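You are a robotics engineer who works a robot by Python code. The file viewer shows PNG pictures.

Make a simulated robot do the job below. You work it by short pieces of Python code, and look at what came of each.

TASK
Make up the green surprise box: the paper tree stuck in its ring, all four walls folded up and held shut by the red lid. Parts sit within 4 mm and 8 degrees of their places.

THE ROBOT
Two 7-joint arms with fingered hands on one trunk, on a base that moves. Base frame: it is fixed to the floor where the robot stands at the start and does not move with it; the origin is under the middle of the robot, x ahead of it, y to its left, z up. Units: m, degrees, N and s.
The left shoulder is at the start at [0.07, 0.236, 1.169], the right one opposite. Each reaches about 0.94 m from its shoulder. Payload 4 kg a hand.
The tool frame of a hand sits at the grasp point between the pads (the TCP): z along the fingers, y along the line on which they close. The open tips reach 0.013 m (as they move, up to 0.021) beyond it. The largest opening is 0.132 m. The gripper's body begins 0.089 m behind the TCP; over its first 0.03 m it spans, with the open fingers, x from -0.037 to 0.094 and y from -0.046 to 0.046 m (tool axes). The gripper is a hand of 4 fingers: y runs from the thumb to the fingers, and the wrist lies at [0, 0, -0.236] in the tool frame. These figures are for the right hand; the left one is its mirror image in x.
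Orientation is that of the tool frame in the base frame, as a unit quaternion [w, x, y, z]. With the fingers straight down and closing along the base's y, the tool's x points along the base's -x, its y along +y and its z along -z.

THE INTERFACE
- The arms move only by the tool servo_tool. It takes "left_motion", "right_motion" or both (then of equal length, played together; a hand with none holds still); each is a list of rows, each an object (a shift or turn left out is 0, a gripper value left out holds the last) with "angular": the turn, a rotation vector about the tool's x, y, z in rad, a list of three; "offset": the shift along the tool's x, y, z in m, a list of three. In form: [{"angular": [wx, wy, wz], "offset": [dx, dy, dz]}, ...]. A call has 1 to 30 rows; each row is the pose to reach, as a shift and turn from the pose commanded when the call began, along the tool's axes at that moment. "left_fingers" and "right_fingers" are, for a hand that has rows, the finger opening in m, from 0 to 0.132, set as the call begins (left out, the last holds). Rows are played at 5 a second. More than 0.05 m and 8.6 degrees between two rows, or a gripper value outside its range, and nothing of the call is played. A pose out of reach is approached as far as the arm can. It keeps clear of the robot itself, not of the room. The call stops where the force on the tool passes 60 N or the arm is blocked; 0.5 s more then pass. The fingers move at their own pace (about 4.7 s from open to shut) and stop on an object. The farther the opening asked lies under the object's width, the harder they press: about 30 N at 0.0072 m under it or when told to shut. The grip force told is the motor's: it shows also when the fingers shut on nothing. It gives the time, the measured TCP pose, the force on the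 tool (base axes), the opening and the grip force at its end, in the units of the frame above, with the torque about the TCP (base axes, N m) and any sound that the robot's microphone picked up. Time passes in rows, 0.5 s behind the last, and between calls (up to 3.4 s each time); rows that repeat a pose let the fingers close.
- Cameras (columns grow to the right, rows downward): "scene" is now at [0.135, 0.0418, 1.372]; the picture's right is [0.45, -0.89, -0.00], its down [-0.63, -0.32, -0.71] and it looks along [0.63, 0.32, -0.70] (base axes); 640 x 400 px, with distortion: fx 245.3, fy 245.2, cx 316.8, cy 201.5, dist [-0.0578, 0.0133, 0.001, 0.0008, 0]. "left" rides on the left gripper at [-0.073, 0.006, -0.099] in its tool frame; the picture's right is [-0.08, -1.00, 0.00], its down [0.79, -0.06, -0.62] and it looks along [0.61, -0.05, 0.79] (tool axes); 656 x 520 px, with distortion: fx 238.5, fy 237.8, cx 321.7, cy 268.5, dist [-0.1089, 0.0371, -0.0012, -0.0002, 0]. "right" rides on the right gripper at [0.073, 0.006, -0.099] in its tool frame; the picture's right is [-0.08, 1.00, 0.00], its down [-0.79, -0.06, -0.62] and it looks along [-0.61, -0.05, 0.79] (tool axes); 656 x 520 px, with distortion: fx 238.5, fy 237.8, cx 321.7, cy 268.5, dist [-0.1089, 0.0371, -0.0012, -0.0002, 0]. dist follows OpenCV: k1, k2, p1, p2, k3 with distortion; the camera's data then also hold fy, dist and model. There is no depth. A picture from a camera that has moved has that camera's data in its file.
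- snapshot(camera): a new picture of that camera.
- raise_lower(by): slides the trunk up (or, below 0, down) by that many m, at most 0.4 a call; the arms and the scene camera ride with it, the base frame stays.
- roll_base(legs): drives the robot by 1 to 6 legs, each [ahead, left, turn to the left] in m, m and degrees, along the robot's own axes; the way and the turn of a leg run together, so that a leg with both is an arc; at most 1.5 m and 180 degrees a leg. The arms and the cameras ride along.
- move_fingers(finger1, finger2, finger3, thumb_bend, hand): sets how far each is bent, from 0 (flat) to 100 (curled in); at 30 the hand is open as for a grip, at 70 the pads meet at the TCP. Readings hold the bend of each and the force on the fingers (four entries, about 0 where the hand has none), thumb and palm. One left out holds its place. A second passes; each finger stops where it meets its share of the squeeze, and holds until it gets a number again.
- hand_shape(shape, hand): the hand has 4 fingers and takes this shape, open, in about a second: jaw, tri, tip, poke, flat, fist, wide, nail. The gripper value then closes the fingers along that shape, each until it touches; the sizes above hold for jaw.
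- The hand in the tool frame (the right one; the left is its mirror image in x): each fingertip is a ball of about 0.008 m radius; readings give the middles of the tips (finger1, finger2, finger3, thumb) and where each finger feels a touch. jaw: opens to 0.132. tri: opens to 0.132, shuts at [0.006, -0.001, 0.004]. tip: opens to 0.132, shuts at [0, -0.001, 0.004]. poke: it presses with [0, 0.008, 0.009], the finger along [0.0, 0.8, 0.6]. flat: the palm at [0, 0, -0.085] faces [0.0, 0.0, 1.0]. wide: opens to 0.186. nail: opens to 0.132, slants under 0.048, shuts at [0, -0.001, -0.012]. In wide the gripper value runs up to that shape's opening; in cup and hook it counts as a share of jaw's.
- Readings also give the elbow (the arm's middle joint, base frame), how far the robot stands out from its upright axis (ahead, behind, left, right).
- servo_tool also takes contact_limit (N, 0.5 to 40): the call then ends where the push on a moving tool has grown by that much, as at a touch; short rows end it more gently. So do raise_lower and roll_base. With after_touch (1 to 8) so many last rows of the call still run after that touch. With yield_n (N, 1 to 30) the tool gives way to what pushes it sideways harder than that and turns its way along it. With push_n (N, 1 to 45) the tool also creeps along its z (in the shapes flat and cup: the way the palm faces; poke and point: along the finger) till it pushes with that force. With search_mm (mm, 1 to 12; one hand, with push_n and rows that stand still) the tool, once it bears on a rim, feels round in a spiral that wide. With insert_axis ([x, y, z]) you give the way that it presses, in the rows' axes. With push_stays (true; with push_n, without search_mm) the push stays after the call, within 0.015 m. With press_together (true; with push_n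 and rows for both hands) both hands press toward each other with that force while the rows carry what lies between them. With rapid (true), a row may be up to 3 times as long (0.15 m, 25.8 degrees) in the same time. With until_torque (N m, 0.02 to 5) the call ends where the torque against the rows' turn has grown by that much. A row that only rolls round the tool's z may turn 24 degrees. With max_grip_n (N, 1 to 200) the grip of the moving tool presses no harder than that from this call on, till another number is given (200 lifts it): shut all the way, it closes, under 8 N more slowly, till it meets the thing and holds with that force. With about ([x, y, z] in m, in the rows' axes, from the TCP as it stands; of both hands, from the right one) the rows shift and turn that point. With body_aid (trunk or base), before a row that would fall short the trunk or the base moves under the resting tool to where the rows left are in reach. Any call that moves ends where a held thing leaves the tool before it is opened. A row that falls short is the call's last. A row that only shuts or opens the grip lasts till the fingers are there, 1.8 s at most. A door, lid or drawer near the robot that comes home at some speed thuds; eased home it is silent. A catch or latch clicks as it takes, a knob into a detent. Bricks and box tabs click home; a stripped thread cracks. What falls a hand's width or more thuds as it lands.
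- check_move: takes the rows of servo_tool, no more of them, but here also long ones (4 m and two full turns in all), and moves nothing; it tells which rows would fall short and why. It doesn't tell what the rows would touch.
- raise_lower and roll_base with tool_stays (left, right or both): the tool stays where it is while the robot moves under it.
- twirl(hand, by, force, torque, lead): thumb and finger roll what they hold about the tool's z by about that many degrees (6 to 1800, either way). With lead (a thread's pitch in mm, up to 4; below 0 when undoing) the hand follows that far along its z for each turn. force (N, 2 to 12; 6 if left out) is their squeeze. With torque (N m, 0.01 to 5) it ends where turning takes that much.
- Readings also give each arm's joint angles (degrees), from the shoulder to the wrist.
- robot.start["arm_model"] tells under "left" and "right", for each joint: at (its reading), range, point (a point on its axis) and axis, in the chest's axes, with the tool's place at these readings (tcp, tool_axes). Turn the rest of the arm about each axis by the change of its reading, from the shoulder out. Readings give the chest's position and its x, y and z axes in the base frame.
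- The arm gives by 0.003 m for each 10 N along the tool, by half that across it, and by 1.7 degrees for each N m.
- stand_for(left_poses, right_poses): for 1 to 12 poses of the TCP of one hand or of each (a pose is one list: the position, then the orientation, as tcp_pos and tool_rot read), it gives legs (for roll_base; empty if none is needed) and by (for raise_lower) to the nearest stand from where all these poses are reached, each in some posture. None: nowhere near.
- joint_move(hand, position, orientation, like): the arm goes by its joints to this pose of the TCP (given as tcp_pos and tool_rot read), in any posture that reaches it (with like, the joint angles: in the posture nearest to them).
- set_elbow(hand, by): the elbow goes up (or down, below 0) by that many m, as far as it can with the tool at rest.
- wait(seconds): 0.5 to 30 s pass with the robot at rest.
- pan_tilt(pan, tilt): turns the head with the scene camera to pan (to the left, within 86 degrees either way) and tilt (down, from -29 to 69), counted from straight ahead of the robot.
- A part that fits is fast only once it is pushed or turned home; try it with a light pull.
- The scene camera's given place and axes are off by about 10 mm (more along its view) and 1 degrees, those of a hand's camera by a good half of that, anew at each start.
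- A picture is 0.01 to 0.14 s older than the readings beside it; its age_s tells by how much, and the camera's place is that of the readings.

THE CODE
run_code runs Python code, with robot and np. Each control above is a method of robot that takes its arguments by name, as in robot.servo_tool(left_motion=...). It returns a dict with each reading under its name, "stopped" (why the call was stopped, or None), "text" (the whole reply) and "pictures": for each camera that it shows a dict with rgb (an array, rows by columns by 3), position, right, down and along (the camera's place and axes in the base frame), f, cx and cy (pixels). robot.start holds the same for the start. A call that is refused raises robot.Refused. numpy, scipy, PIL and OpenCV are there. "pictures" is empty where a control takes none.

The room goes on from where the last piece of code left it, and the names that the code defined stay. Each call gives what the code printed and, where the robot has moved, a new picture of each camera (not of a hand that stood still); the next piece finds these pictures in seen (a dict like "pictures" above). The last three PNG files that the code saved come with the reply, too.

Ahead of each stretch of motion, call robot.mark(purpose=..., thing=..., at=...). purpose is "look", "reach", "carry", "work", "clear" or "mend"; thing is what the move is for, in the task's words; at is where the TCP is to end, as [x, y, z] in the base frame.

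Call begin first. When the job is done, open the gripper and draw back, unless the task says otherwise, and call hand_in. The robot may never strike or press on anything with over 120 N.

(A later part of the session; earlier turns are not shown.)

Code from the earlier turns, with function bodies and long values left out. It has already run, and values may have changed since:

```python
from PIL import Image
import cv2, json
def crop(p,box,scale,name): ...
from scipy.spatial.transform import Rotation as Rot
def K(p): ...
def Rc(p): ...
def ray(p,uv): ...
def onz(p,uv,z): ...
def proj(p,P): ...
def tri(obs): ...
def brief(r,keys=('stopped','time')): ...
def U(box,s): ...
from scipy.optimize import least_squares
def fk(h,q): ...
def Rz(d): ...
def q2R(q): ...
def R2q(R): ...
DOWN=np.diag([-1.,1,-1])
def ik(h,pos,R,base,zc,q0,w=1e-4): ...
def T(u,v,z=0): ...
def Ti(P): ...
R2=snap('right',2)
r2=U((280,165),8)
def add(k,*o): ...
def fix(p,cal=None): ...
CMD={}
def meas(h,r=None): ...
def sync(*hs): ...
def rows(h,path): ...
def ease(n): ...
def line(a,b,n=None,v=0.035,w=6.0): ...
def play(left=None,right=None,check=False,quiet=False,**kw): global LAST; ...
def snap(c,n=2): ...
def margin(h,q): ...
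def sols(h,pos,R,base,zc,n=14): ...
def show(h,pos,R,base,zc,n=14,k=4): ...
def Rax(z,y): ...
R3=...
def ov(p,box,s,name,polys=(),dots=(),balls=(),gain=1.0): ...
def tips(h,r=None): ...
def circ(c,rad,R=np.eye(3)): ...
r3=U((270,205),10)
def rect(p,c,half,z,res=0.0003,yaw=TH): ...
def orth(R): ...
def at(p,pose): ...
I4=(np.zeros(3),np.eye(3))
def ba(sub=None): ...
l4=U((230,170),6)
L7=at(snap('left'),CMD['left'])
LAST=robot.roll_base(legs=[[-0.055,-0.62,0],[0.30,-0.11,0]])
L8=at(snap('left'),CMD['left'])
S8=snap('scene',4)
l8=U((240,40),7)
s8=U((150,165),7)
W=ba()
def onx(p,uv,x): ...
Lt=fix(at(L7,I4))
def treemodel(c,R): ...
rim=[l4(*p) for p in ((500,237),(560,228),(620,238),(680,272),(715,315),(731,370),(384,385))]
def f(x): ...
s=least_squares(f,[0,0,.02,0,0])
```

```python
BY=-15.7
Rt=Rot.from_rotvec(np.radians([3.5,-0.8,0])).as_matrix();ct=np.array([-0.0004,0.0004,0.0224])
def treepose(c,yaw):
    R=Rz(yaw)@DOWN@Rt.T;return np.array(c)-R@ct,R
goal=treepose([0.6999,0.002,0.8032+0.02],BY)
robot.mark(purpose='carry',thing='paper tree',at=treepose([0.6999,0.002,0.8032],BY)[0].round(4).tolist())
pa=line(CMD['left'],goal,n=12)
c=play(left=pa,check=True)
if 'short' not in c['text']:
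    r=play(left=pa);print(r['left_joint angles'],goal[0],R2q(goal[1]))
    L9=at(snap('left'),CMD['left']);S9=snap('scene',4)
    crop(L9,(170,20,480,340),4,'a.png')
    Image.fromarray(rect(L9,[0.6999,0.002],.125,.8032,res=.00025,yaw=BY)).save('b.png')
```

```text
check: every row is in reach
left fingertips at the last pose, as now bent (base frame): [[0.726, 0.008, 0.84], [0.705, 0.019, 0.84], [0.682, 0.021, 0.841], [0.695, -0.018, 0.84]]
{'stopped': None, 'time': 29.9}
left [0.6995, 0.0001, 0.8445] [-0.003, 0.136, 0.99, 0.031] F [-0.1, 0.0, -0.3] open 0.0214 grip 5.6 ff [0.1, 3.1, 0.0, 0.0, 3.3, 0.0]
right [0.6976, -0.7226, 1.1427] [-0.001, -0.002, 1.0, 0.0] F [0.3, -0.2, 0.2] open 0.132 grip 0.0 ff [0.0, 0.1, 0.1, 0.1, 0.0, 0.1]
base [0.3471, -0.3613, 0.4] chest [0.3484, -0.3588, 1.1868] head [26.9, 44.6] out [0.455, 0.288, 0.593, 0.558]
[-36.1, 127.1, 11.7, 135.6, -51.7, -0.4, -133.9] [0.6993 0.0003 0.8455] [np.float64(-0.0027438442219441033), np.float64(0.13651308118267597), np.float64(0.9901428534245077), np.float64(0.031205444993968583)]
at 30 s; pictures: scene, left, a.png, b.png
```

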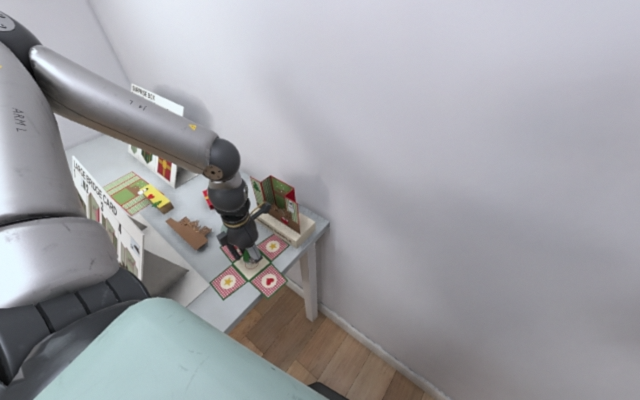

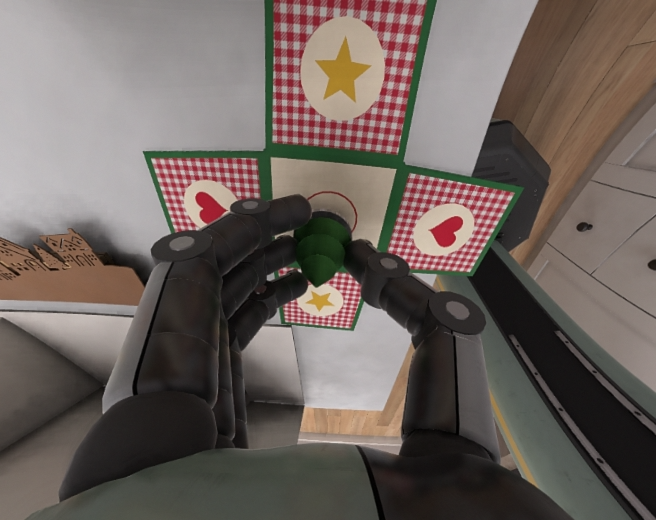

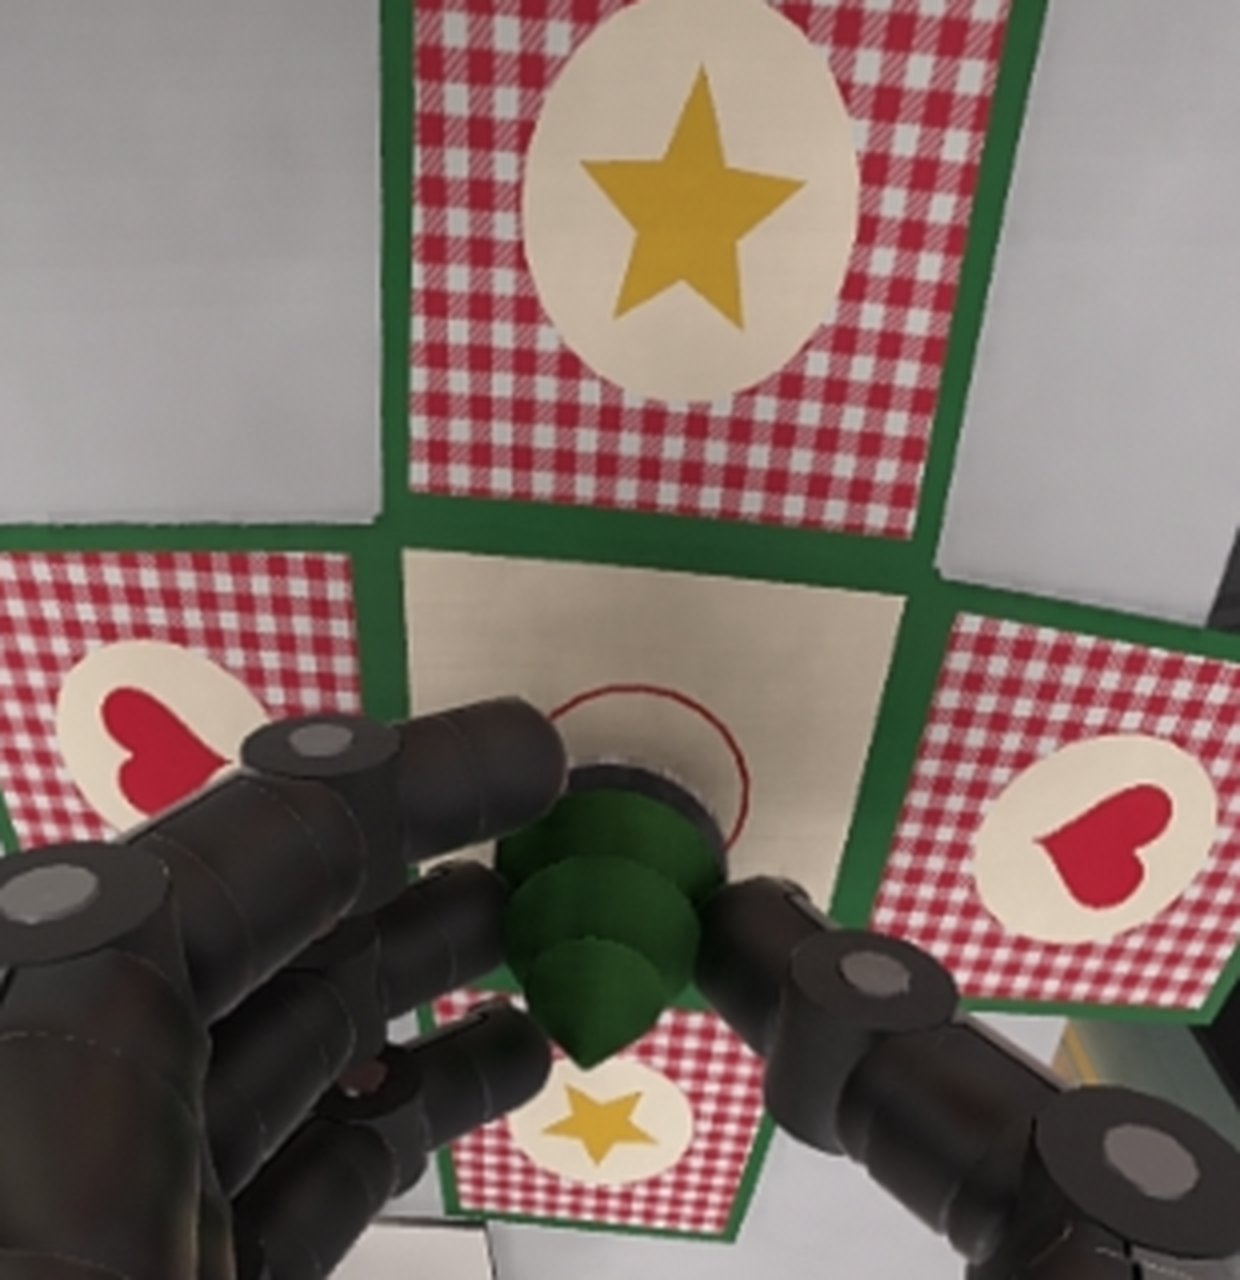

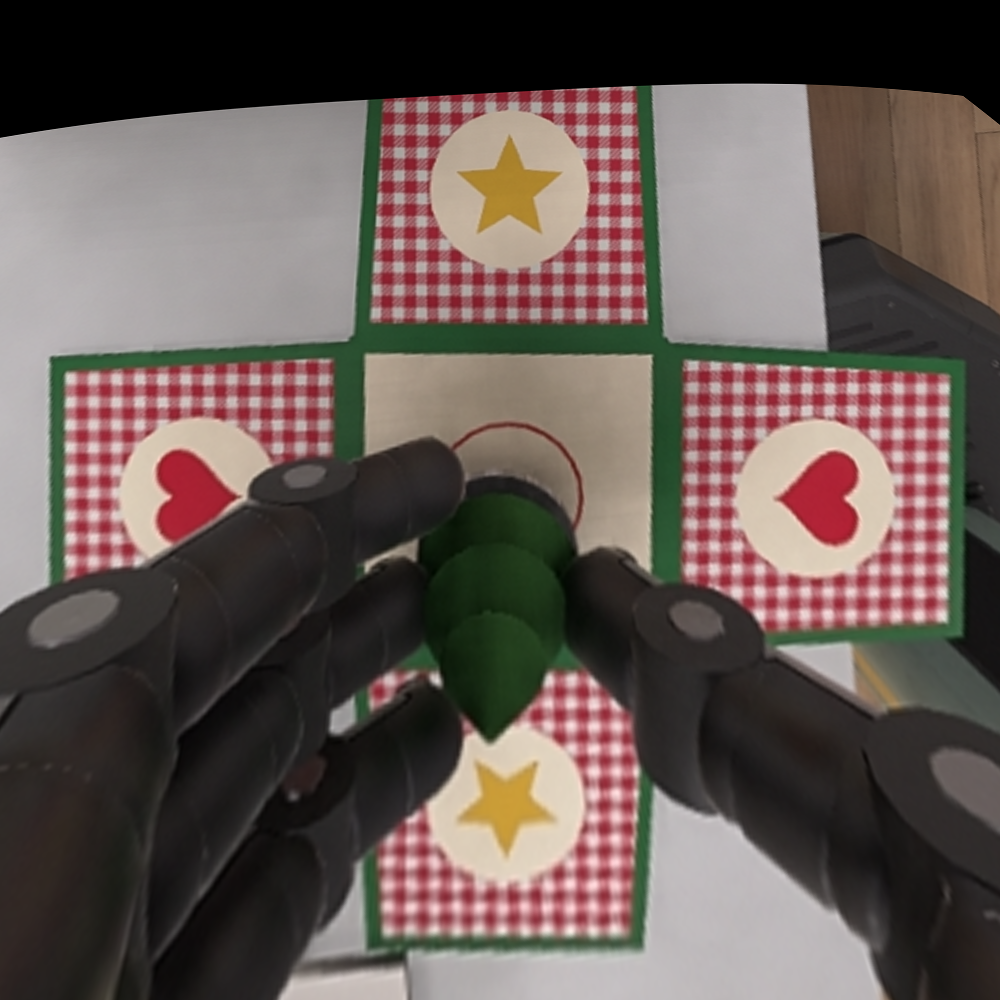

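```python
BC=np.array([0.6999,0.002,0.8025])+Rz(BY)@[0.0002,-0.0021,0]
pa=[treepose(BC+[0,0,dz],BY) for dz in (.016,.011,.007,.004,.002,.001,0,-.001,-.002,-.003,-.004)]
r=play(left=pa,contact_limit=2.0)
print(r['left_fingertips'],r.get('left_touch'))
L10=snap('left');L10=at(L10,meas('left'))
Image.fromarray(np.clip(rect(L10,BC,.07,BC[2],res=.00014,yaw=BY)*1.4,0,255).astype('uint8')).save('b.png')
```

```text
{'stopped': "stopped in row 11 (left hand): the force on the tool changed by as much as was asked; the commanded pose now lies on the row's line, as far along as the tool got", 'time': 32.5}
left [0.6992, -0.0038, 0.8238] [-0.003, 0.136, 0.99, 0.031] F [0.5, 0.2, -0.4] open 0.0213 grip 6.0 ff [0.1, 3.8, 0.0, 0.0, 3.5, 0.1]
right [0.6975, -0.7227, 1.1426] [-0.001, -0.002, 1.0, 0.0] F [-0.5, -0.4, 0.6] open 0.132 grip 0.1 ff [0.0, 0.0, 0.0, 0.0, 0.0, 0.0]
base [0.3471, -0.3613, 0.4] chest [0.3483, -0.3589, 1.1868] head [26.9, 44.6] out [0.455, 0.288, 0.59, 0.558]
[[-0.0233, 0.0154, 0.0037], [-0.0004, 0.02, 0.0055], [0.0229, 0.0145, 0.0041], [-0.0007, -0.0191, 0.0031]] [None, [-0.0003, 0.0135, 0.0058], None, [0.0011, -0.0117, 0.004]]
at 33 s; pictures: scene, left, b.png
```

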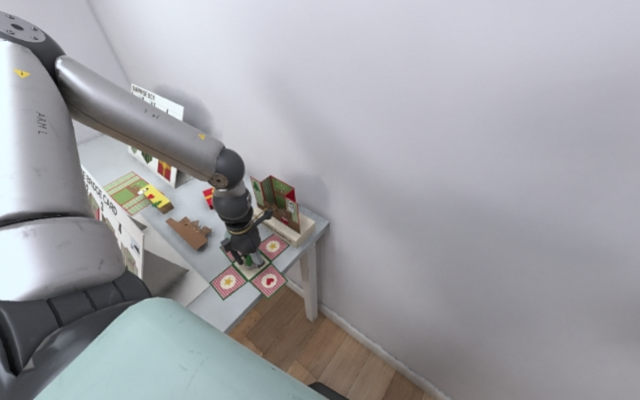

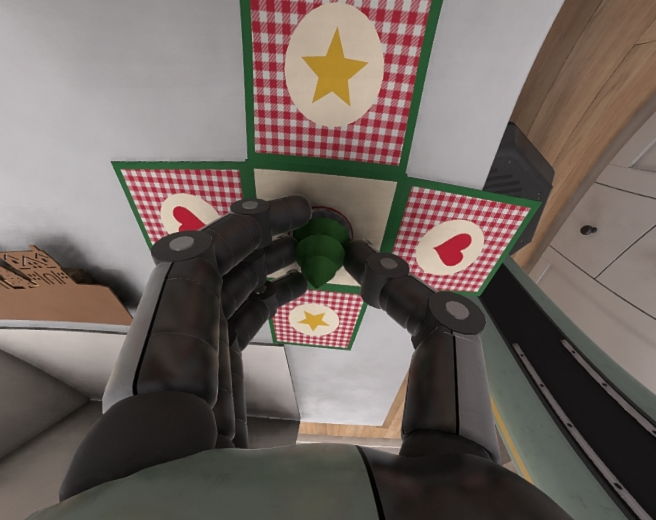

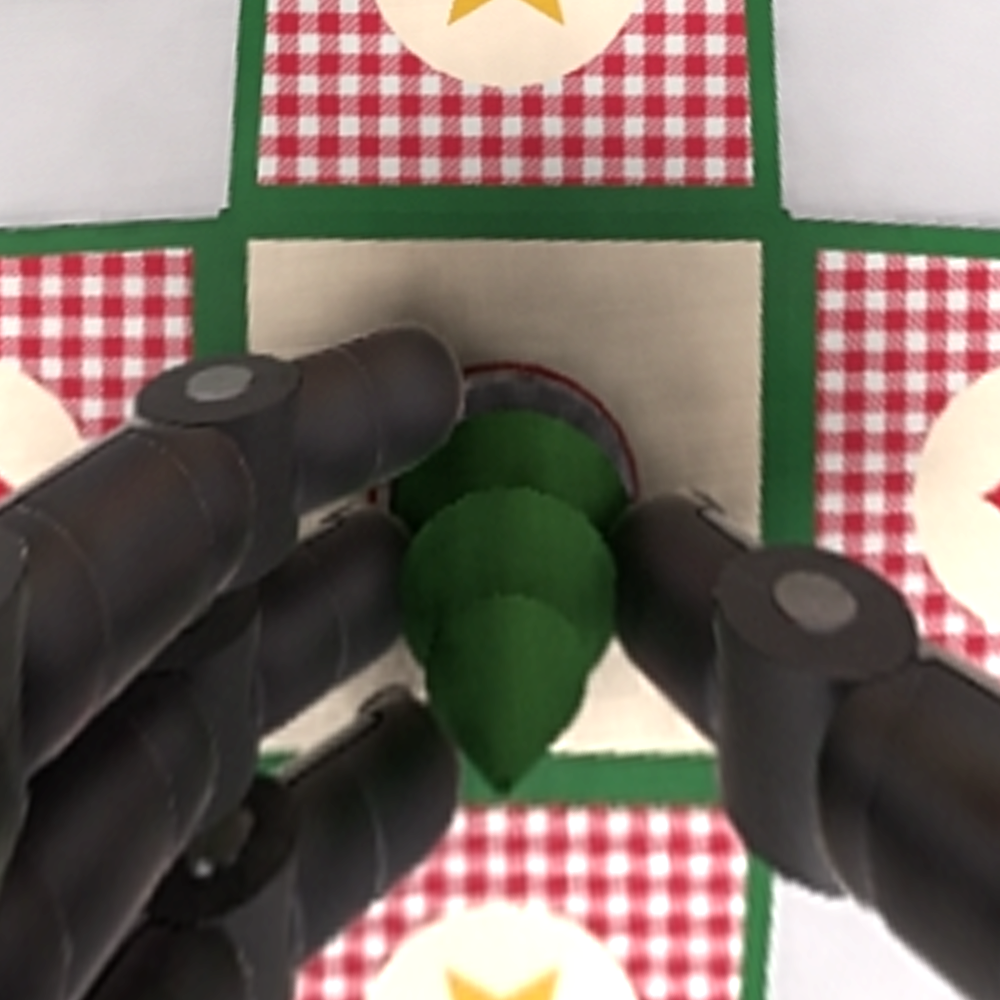

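```python
CMD['left']=treepose(BC+[0,0,-.001],BY)
robot.mark(purpose='work',thing='paper tree',at=CMD['left'][0].round(4).tolist())
r=play(left=[CMD['left']]*10,push_n=6)
print(r['text'])
L11=snap('left');L11=at(L11,meas('left'))
Image.fromarray(np.clip(rect(L11,BC,.07,BC[2],res=.00014,yaw=BY)*1.4,0,255).astype('uint8')).save('b.png')
```

```text
{'stopped': None, 'time': 34.7}
left [0.6991, -0.0015, 0.8217] [-0.004, 0.135, 0.99, 0.03] F [-1.9, 0.2, 6.2] open 0.0209 grip 4.9 ff [0.0, 4.1, 0.0, 0.0, 5.5, 0.0]
right [0.6972, -0.7231, 1.1426] [-0.001, -0.002, 1.0, 0.0] F [0.0, -0.9, -0.1] open 0.132 grip 0.1 ff [0.0, 0.0, 0.0, 0.1, 0.0, 0.0]
base [0.3471, -0.3613, 0.4] chest [0.3477, -0.3594, 1.1868] head [26.9, 44.6] out [0.455, 0.288, 0.59, 0.558]
left_mean force: [-1.1, -0.6, 5.31]
right_mean force: [0.01, -0.09, -0.13]
time: 34.7
left_tcp_pos: [0.6991, -0.0015, 0.8217]
left_tool_rot: [-0.004, 0.135, 0.99, 0.03]
left_wrist_force: [-1.9, 0.2, 6.2]
left_mean force: [-1.1, -0.6, 5.31]
left_torque: [-0.04, -0.02, 0.01]
left_opening: 0.0209
left_grasp_force: 4.9
left_shape: jaw
left_bend: [66.0, 63.0, 66.0, 63.0]
left_finger forces: [0.0, 4.1, 0.0, 0.0, 5.5, 0.0]
left_fingertips: [[-0.0233, 0.0154, 0.0037], [-0.0006, 0.0191, 0.0044], [0.0229, 0.0145, 0.0041], [-0.0007, -0.0191, 0.0031]]
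left_touch: [-, [-0.0001, 0.0148, 0.0068], -, [0.0005, -0.0126, 0.0071]]
left_joint angles: [-41.5, 127.8, 12.6, 134.1, -49.2, -3.5, -134.0]
left_elbow: [0.5809, 0.1459, 1.3298]
right_tcp_pos: [0.6972, -0.7231, 1.1426]
right_tool_rot: [-0.001, -0.002, 1.0, 0.0]
right_wrist_force: [0.0, -0.9, -0.1]
right_mean force: [0.01, -0.09, -0.13]
right_torque: [0.0, -0.03, -0.02]
right_opening: 0.132
right_grasp_force: 0.1
right_shape: jaw
right_bend: [30.0, 30.0, 30.0, 30.0]
right_finger forces: [0.0, 0.0, 0.0, 0.1, 0.0, 0.0]
right_fingertips: [[0.0229, 0.0749, 0.0049], [0.0006, 0.0735, 0.0051], [-0.0231, 0.0744, 0.0046], [0.0001, -0.0748, 0.0042]]
right_joint angles: [7.2, 135.0, 18.4, 125.5, -78.2, 50.3, 45.8]
right_elbow: [0.4155, -0.8333, 1.4426]
left joints allow a turn about the tool's z of: [40.0, -310.0]
trunk travel left (down, up): [-0.667, 0.273]
robot x, y, heading: [0.3471, -0.3613, 0.4]
stands out: [0.455, 0.288, 0.59, 0.558]
chest position: [0.3477, -0.3594, 1.1868]
chest axes: [[1.0, 0.0039, -0.0016], [-0.0039, 1.0, 0.0003], [0.0016, -0.0003, 1.0]]
head pan, tilt: [26.9, 44.6]
at 35 s; pictures: scene, b.png
```

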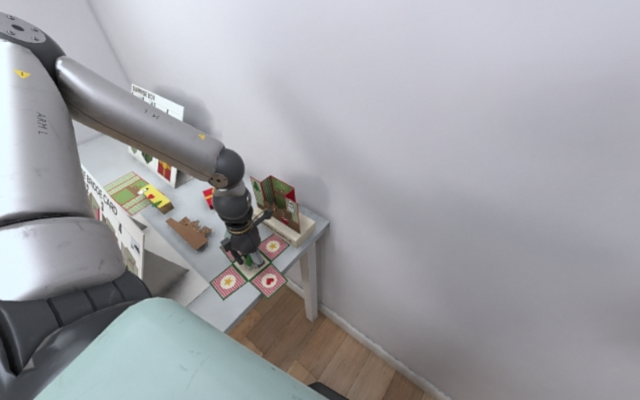

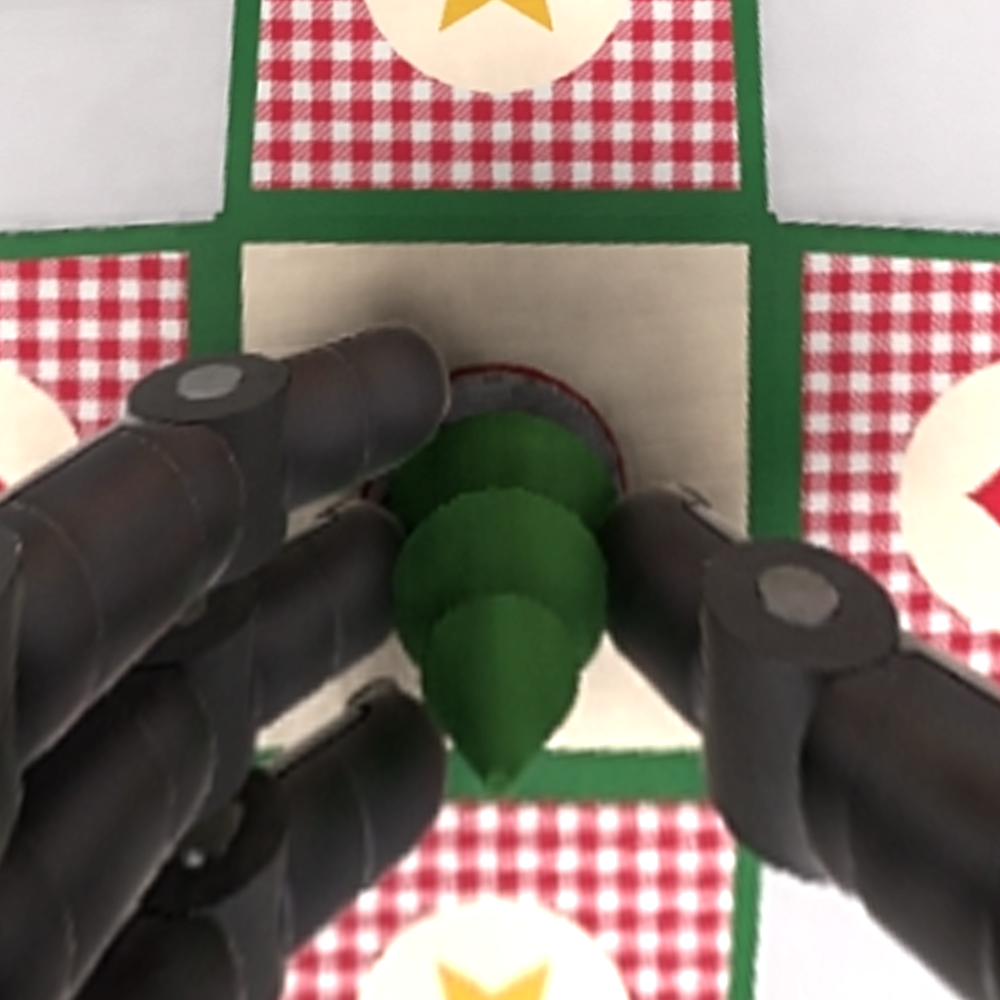

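```python
Rl=treepose(BC,BY)[1]
p0=treepose(BC,BY)[0].copy();p0[2]=0.8205
CMD['left']=(p0,Rl)
robot.mark(purpose='work',thing='paper tree',at=(p0+[0,0,.008]).round(4).tolist())
r=play(left=[(p0+[0,0,d],Rl) for d in (.0015,.003)])
r=play(left=[(p0+[0,0,d],Rl) for d in (.004,.005,.0065,.008)],contact_limit=2.5)
print(r['left_fingertips'],r.get('left_touch'))
L12=at(snap('left'),CMD['left'])
im=np.dstack([L11['rgb'][...,1],L12['rgb'][...,1],L12['rgb'][...,1]])
crop(np.clip(im*1.4,0,255),(0,0,600,440),2.4,'a.png')
```

```text
{'stopped': None, 'time': 35.6}
left [0.699, -0.0024, 0.8226] [-0.004, 0.135, 0.99, 0.03] F [0.0, 0.6, -0.4] open 0.0193 grip 6.2 ff [0.0, 3.8, 0.0, 0.0, 4.1, 0.1]
right [0.6975, -0.7228, 1.1428] [-0.001, -0.002, 1.0, 0.0] F [-0.1, -0.4, -0.1] open 0.132 grip 0.1 ff [0.0, 0.0, 0.1, 0.0, 0.0, 0.0]
base [0.3471, -0.3613, 0.4] chest [0.3483, -0.359, 1.1867] head [26.9, 44.6] out [0.455, 0.288, 0.59, 0.558]
{'stopped': None, 'time': 36.6}
left [0.6993, -0.0018, 0.8277] [-0.003, 0.136, 0.99, 0.031] F [-0.3, -0.2, 0.4] open 0.0193 grip 4.9 ff [0.0, 3.6, 0.1, 0.0, 3.7, 0.1]
right [0.6976, -0.7227, 1.1427] [-0.001, -0.002, 1.0, 0.0] F [0.1, -0.4, 0.0] open 0.132 grip 0.0 ff [0.0, 0.0, 0.0, 0.0, 0.0, 0.0]
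base [0.3471, -0.3613, 0.4] chest [0.3484, -0.3589, 1.1868] head [26.9, 44.6] out [0.455, 0.288, 0.59, 0.558]
[[-0.0229, 0.0155, 0.0041], [-0.0006, 0.0191, 0.0044], [0.0228, 0.0139, 0.0043], [0.0004, -0.0196, 0.0042]] [None, [0.0, 0.0143, 0.0061], None, [0.0001, -0.0123, 0.0056]]
at 37 s; pictures: scene, left, a.png
```

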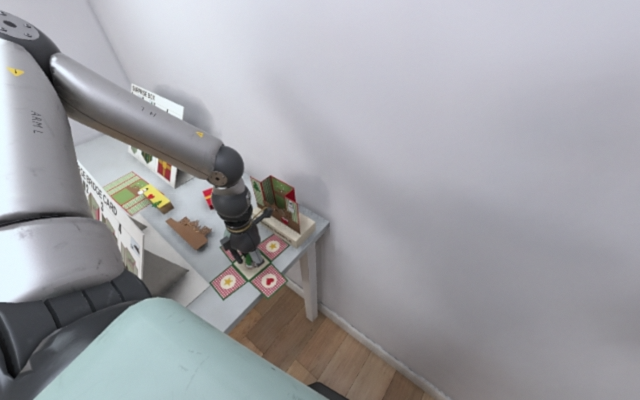

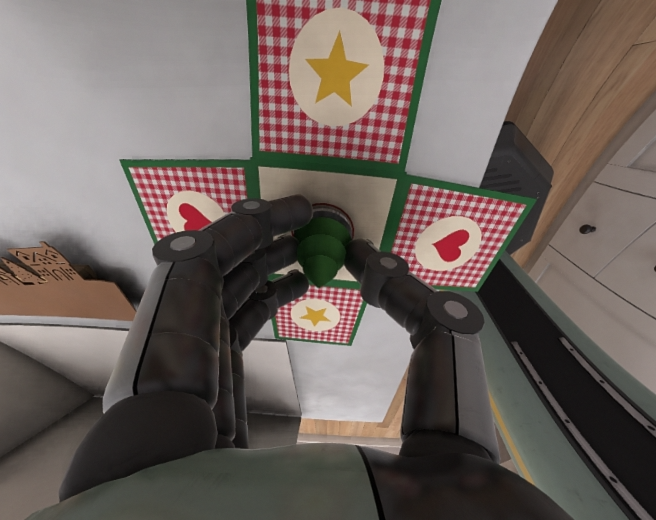

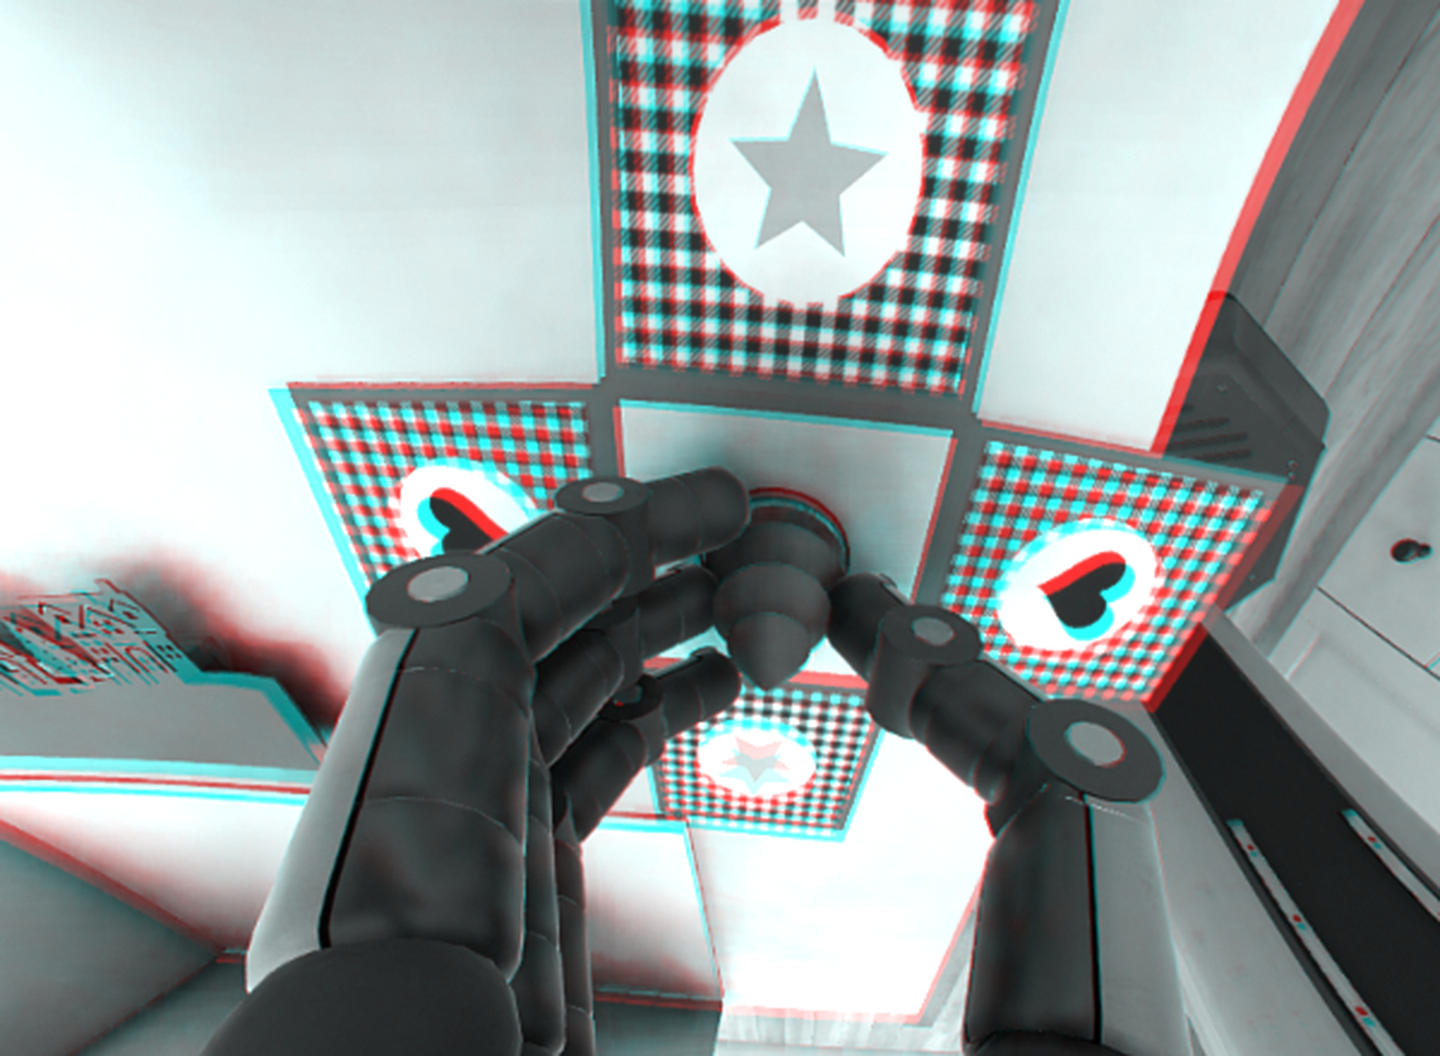

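```python
robot.mark(purpose='work',thing='paper tree',at=p0.round(4).tolist())
p0=p0+Rz(BY)@[0,0.0004,0]
r=play(left=[(p0+[0,0,d],Rl) for d in (.012,.016,.016,.011,.006,.003)],left_fingers=0.016,max_grip_n=14)
r=play(left=[CMD['left']]*18,push_n=13)
print(r['left_fingertips'],r.get('left_touch'))
L13=snap('left');L13=at(L13,meas('left'))
Image.fromarray(np.clip(rect(L13,BC,.07,BC[2],res=.00014,yaw=BY)*1.4,0,255).astype('uint8')).save('b.png')
print([k for k in r if k not in robot.start])
```

```text
{'stopped': None, 'time': 38.2}
left [0.6996, -0.0012, 0.8227] [-0.002, 0.136, 0.99, 0.03] F [0.2, 0.9, 1.7] open 0.0167 grip 2.9 ff [0.1, 4.1, 0.1, 0.0, 4.0, 0.0]
right [0.6972, -0.7228, 1.1428] [-0.001, -0.002, 1.0, 0.0] F [1.0, 0.2, 0.7] open 0.132 grip 0.0 ff [0.1, 0.1, 0.0, 0.0, 0.1, 0.0]
base [0.3471, -0.3613, 0.4] chest [0.3481, -0.359, 1.1868] head [26.9, 44.6] out [0.455, 0.288, 0.59, 0.558]
{'stopped': None, 'time': 42.0}
left [0.6998, -0.0019, 0.8216] [-0.003, 0.136, 0.99, 0.031] F [-2.4, -0.2, 12.5] open 0.018 grip 5.1 ff [0.1, 8.1, 0.0, 0.0, 9.4, 0.0]
right [0.6977, -0.7234, 1.1417] [-0.001, -0.002, 1.0, 0.0] F [0.5, 0.0, -0.1] open 0.132 grip 0.0 ff [0.1, 0.0, 0.0, 0.0, 0.0, 0.0]
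base [0.3471, -0.3613, 0.4] chest [0.3488, -0.3609, 1.1859] head [26.9, 44.6] out [0.455, 0.288, 0.589, 0.559]
left_mean force: [-1.86, -0.24, 12.01]
right_mean force: [0.04, -0.07, -0.08]
[[-0.0229, 0.0131, 0.0035], [0.0002, 0.0198, 0.0044], [0.023, 0.0127, 0.0042], [0.0006, -0.0181, 0.0031]] [None, [0.0, 0.0154, 0.0077], None, [0.0002, -0.012, 0.0074]]
['left_mean force', 'left_touch', 'right_mean force', "left joints allow a turn about the tool's z of"]
at 42 s; pictures: scene, left, b.png
```

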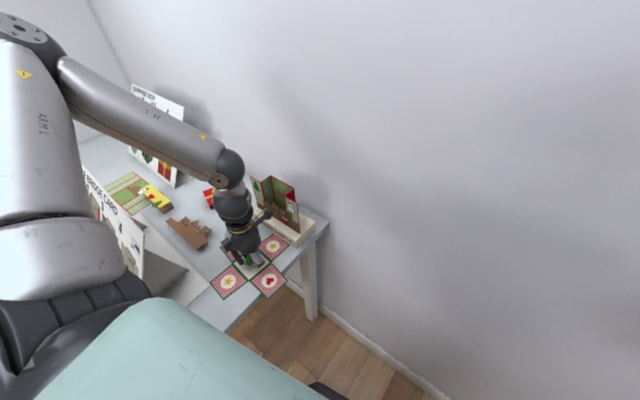

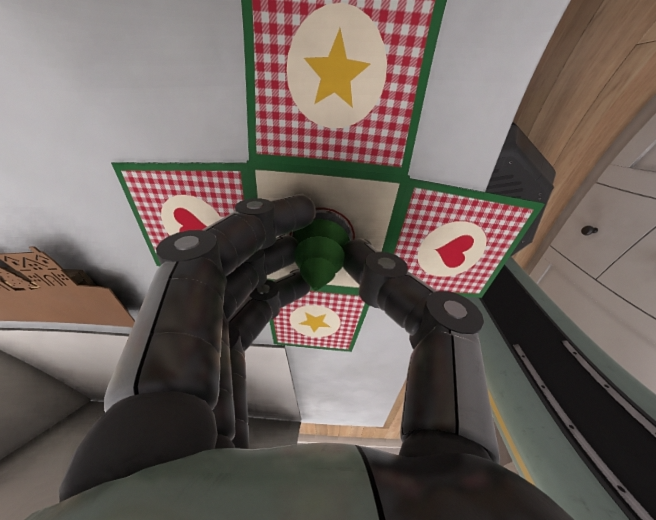

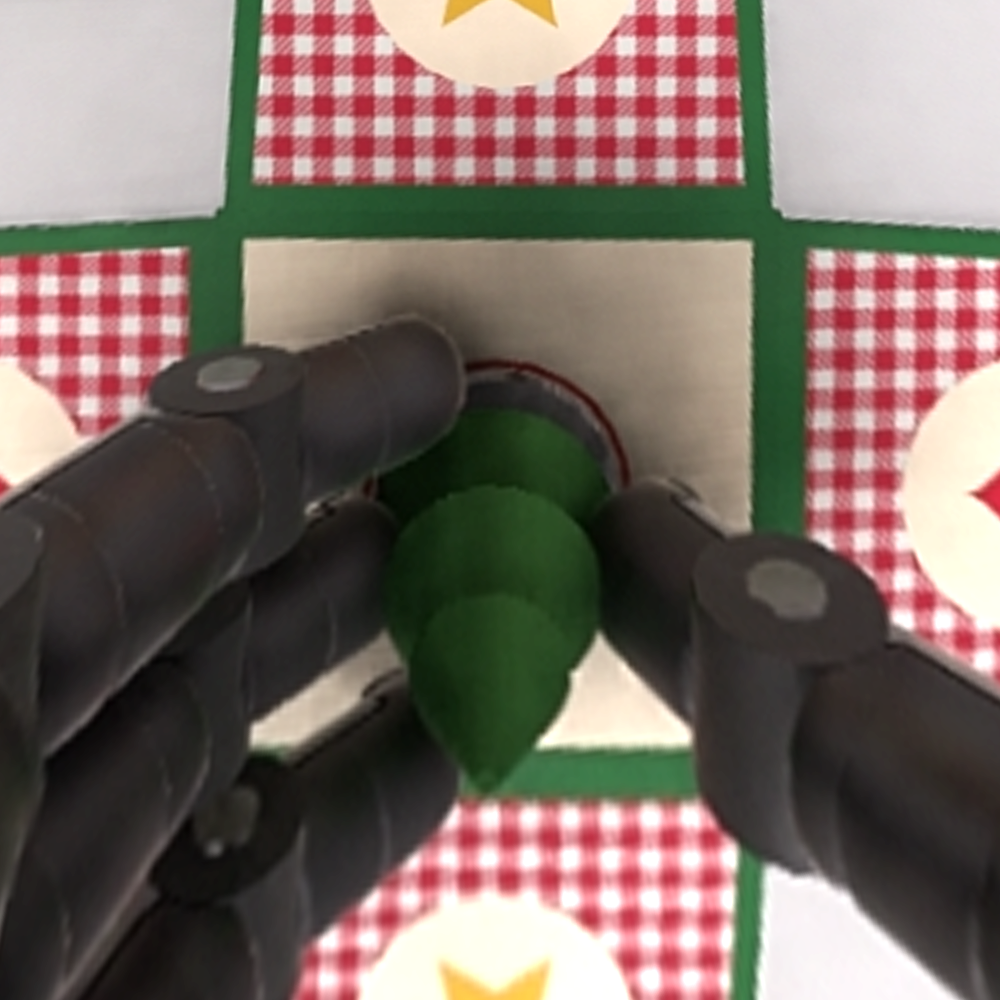

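```python
CMD['left']=(p0+[0,0,-.0025],Rl)
r=play(left=[(p0+[0,0,d],Rl) for d in (0,.002)])
r=play(left=[(p0+[0,0,d],Rl) for d in (.003,.004,.005,.006,.007)],contact_limit=2.5)
print(r['left_fingertips'],r.get('left_touch'))
L14=at(snap('left'),CMD['left'])
im=np.dstack([L13['rgb'][...,1],L14['rgb'][...,1],L14['rgb'][...,1]])
crop(np.clip(im*1.4,0,255),(0,0,600,440),2.4,'a.png')
```

```text
{'stopped': None, 'time': 42.7}
left [0.6996, -0.0028, 0.8215] [-0.004, 0.136, 0.99, 0.03] F [-1.3, -1.1, 2.2] open 0.018 grip 5.5 ff [0.1, 4.7, 0.0, 0.1, 5.7, 0.0]
right [0.6984, -0.7223, 1.1434] [-0.001, -0.002, 1.0, 0.0] F [-0.1, -0.2, -0.3] open 0.132 grip 0.2 ff [0.0, 0.1, 0.0, 0.1, 0.0, 0.0]
base [0.3471, -0.3613, 0.4] chest [0.3493, -0.3593, 1.1879] head [26.9, 44.6] out [0.455, 0.288, 0.59, 0.558]
{'stopped': None, 'time': 44.2}
left [0.6997, -0.0003, 0.8263] [-0.004, 0.135, 0.99, 0.03] F [-0.4, 0.2, -0.7] open 0.0181 grip 7.4 ff [0.0, 4.2, 0.0, 0.0, 4.2, 0.1]
right [0.6985, -0.722, 1.1434] [-0.001, -0.002, 1.0, 0.0] F [-0.7, 0.0, -0.1] open 0.132 grip 0.1 ff [0.1, 0.0, 0.0, 0.0, 0.0, 0.0]
base [0.3471, -0.3613, 0.4] chest [0.3497, -0.359, 1.1881] head [26.9, 44.6] out [0.455, 0.288, 0.591, 0.558]
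[[-0.0226, 0.0136, 0.0042], [-0.0001, 0.0189, 0.0051], [0.0231, 0.0149, 0.0043], [0.0004, -0.0194, 0.004]] [None, [0.0002, 0.0138, 0.0062], None, [-0.0005, -0.0124, 0.0048]]
at 44 s; pictures: scene, left, a.png
```

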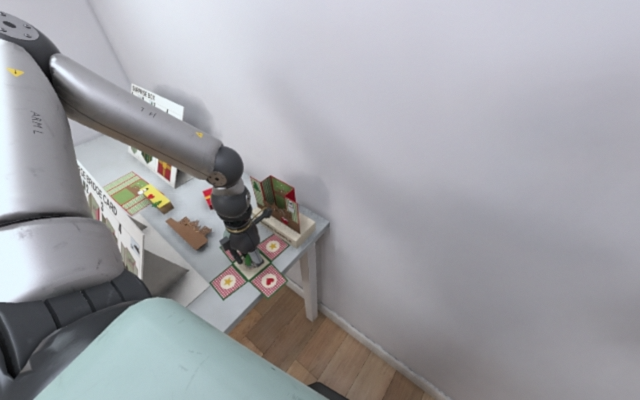

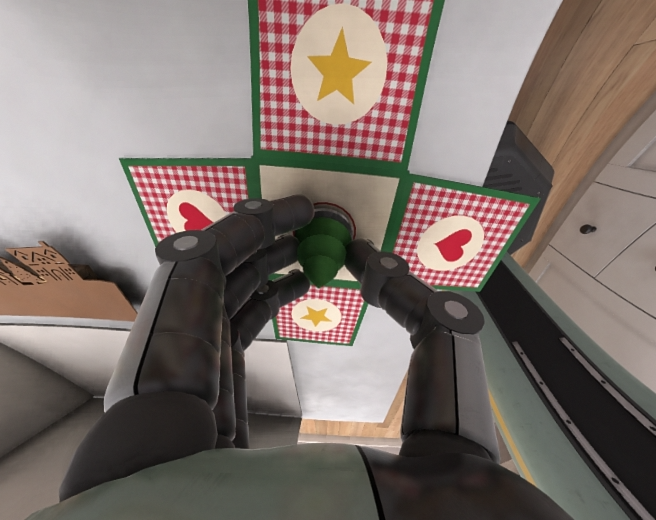

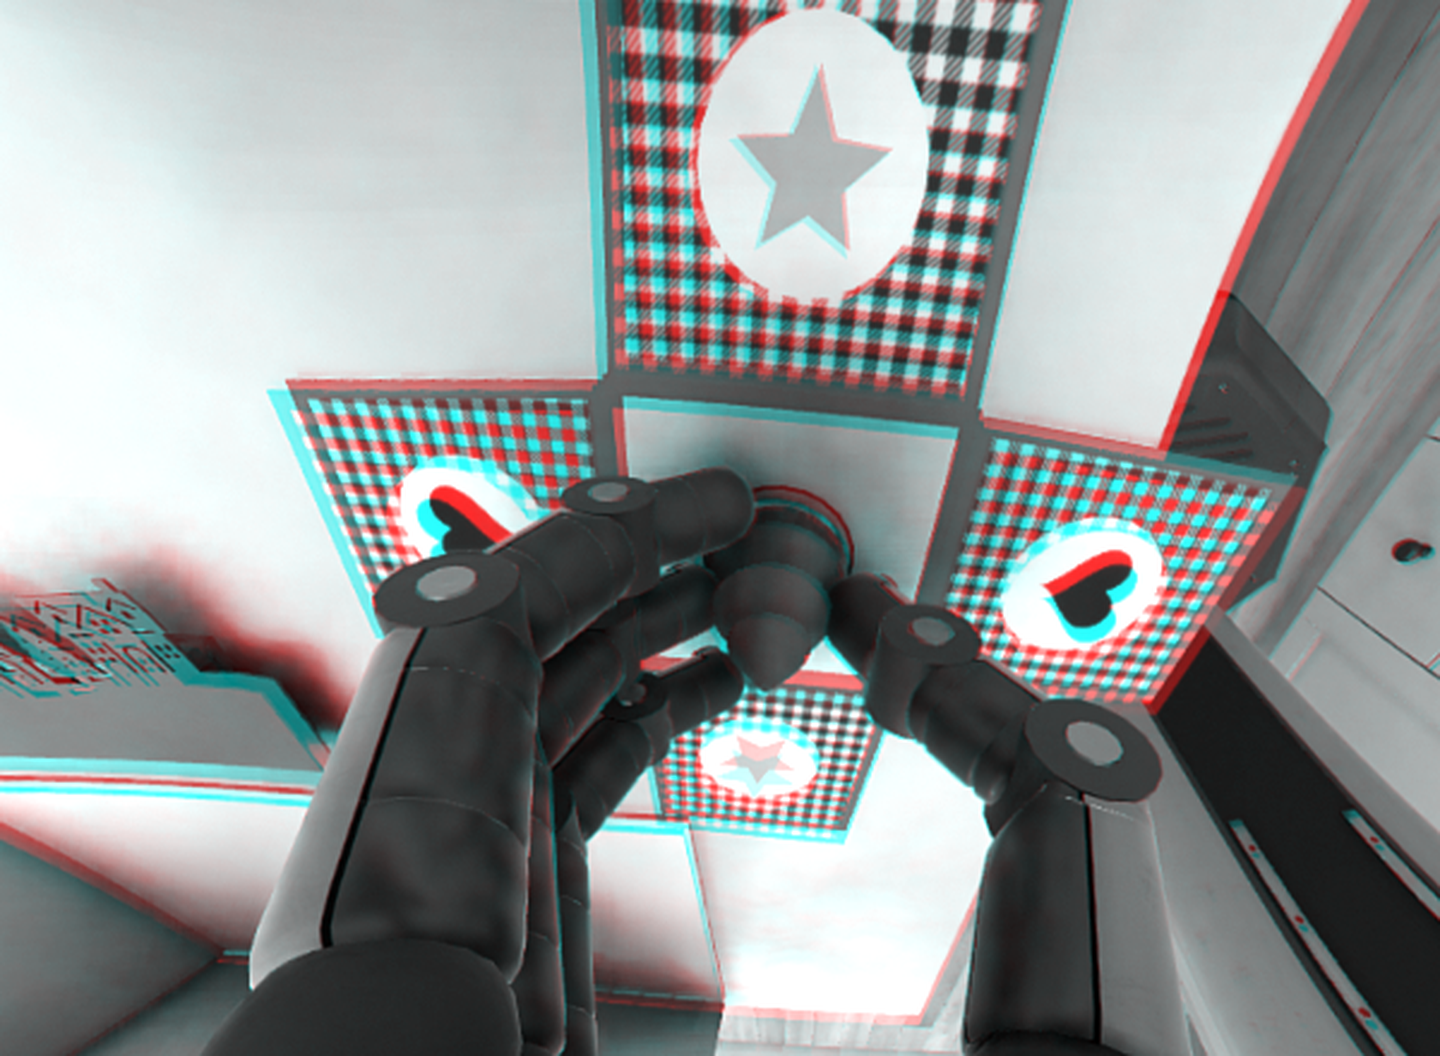

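```python
w=robot.wait(seconds=3);LAST=w;print({k:v for k,v in w.items() if 'force' in k or 'torque' in k})
def ecc(a,b,box):
    A=cv2.cvtColor(a['rgb'],cv2.COLOR_RGB2GRAY);B=cv2.cvtColor(b['rgb'],cv2.COLOR_RGB2GRAY)
    p=np.array(box,'f4').reshape(-1,1,2)
    q,st,e=cv2.calcOpticalFlowPyrLK(A,B,p,None,winSize=(15,15),maxLevel=2);return q.reshape(-1,2)
P=[(112,163),(256,170),(399,183),(542,204),(482,297),(351,351),(314,321),(452,251),(337,68),(285,348),(134,320),(300,426),(118,291)]
Q=ecc(L13,L14,P)
a=fix(at(L13,(p0,Rl)));b=fix(at(L14,(p0+[0,0,.006],Rl)))
for p,q in zip(P,Q): print(p,q-p,((onz(b,q,.8015)-onz(a,p,.8015))*1000).round(1))
A=np.hstack([x['rgb'][190:300,280:370] for x in (L10,L11,L12)]);B=np.hstack([x['rgb'][190:300,280:370] for x in (L13,L14,L7)])
crop(np.clip(np.vstack([A,B])*1.8,0,255),(0,0,270,220),5.5,'a.png')
```

```text
{'left_wrist_force': [-0.2, 0.7, 0.4], 'left_mean force': [-0.07, -0.01, -0.04], 'left_torque': [0.01, 0.02, 0.01], 'left_grasp_force': 8.4, 'left_finger forces': [0.1, 6.2, 0.0, 0.0, 6.2, 0.0], 'right_wrist_force': [0.6, 0.1, -0.1], 'right_mean force': [0.13, 0.11, -0.06], 'right_torque': [-0.03, -0.03, 0.0], 'right_grasp_force': 0.0, 'right_finger forces': [0.0, 0.0, 0.0, 0.1, 0.1, 0.0]}
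(112, 163) [ 7.7359 -4.2387] [ 0.7 -0.1  0. ]
(256, 170) [ 4.1213 -4.9034] [ 0.7 -0.6  0. ]
(399, 183) [ 0.092  -5.2451] [ 0.5 -1.2  0. ]
(542, 204) [-0.0722 -4.6433] [-0.5 -3.9  0. ]
(482, 297) [-1.9644 -5.7061] [-0.5 -1.3  0. ]
(351, 351) [ 0.6741 -5.5752] [-0.5 -0.7  0. ]
(314, 321) [ 1.5465 -5.7809] [-0.3 -0.6  0. ]
(452, 251) [-2.0049 -5.1444] [-0.4 -1.   0. ]
(337, 68) [ 1.5163 -1.0855] [ 0.6 -0.6  0. ]
(285, 348) [ 1.8224 -5.5031] [-0.3 -0.5  0. ]
(134, 320) [ 3.4651 -6.8444] [ 2.4 -1.1  0. ]
(300, 426) [ 0.8009 -3.9539] [-1.2 -0.1  0. ]
(118, 291) [ 6.2643 -4.2363] [-0.9 -0.4  0. ]
at 47 s; pictures: scene, a.png
```

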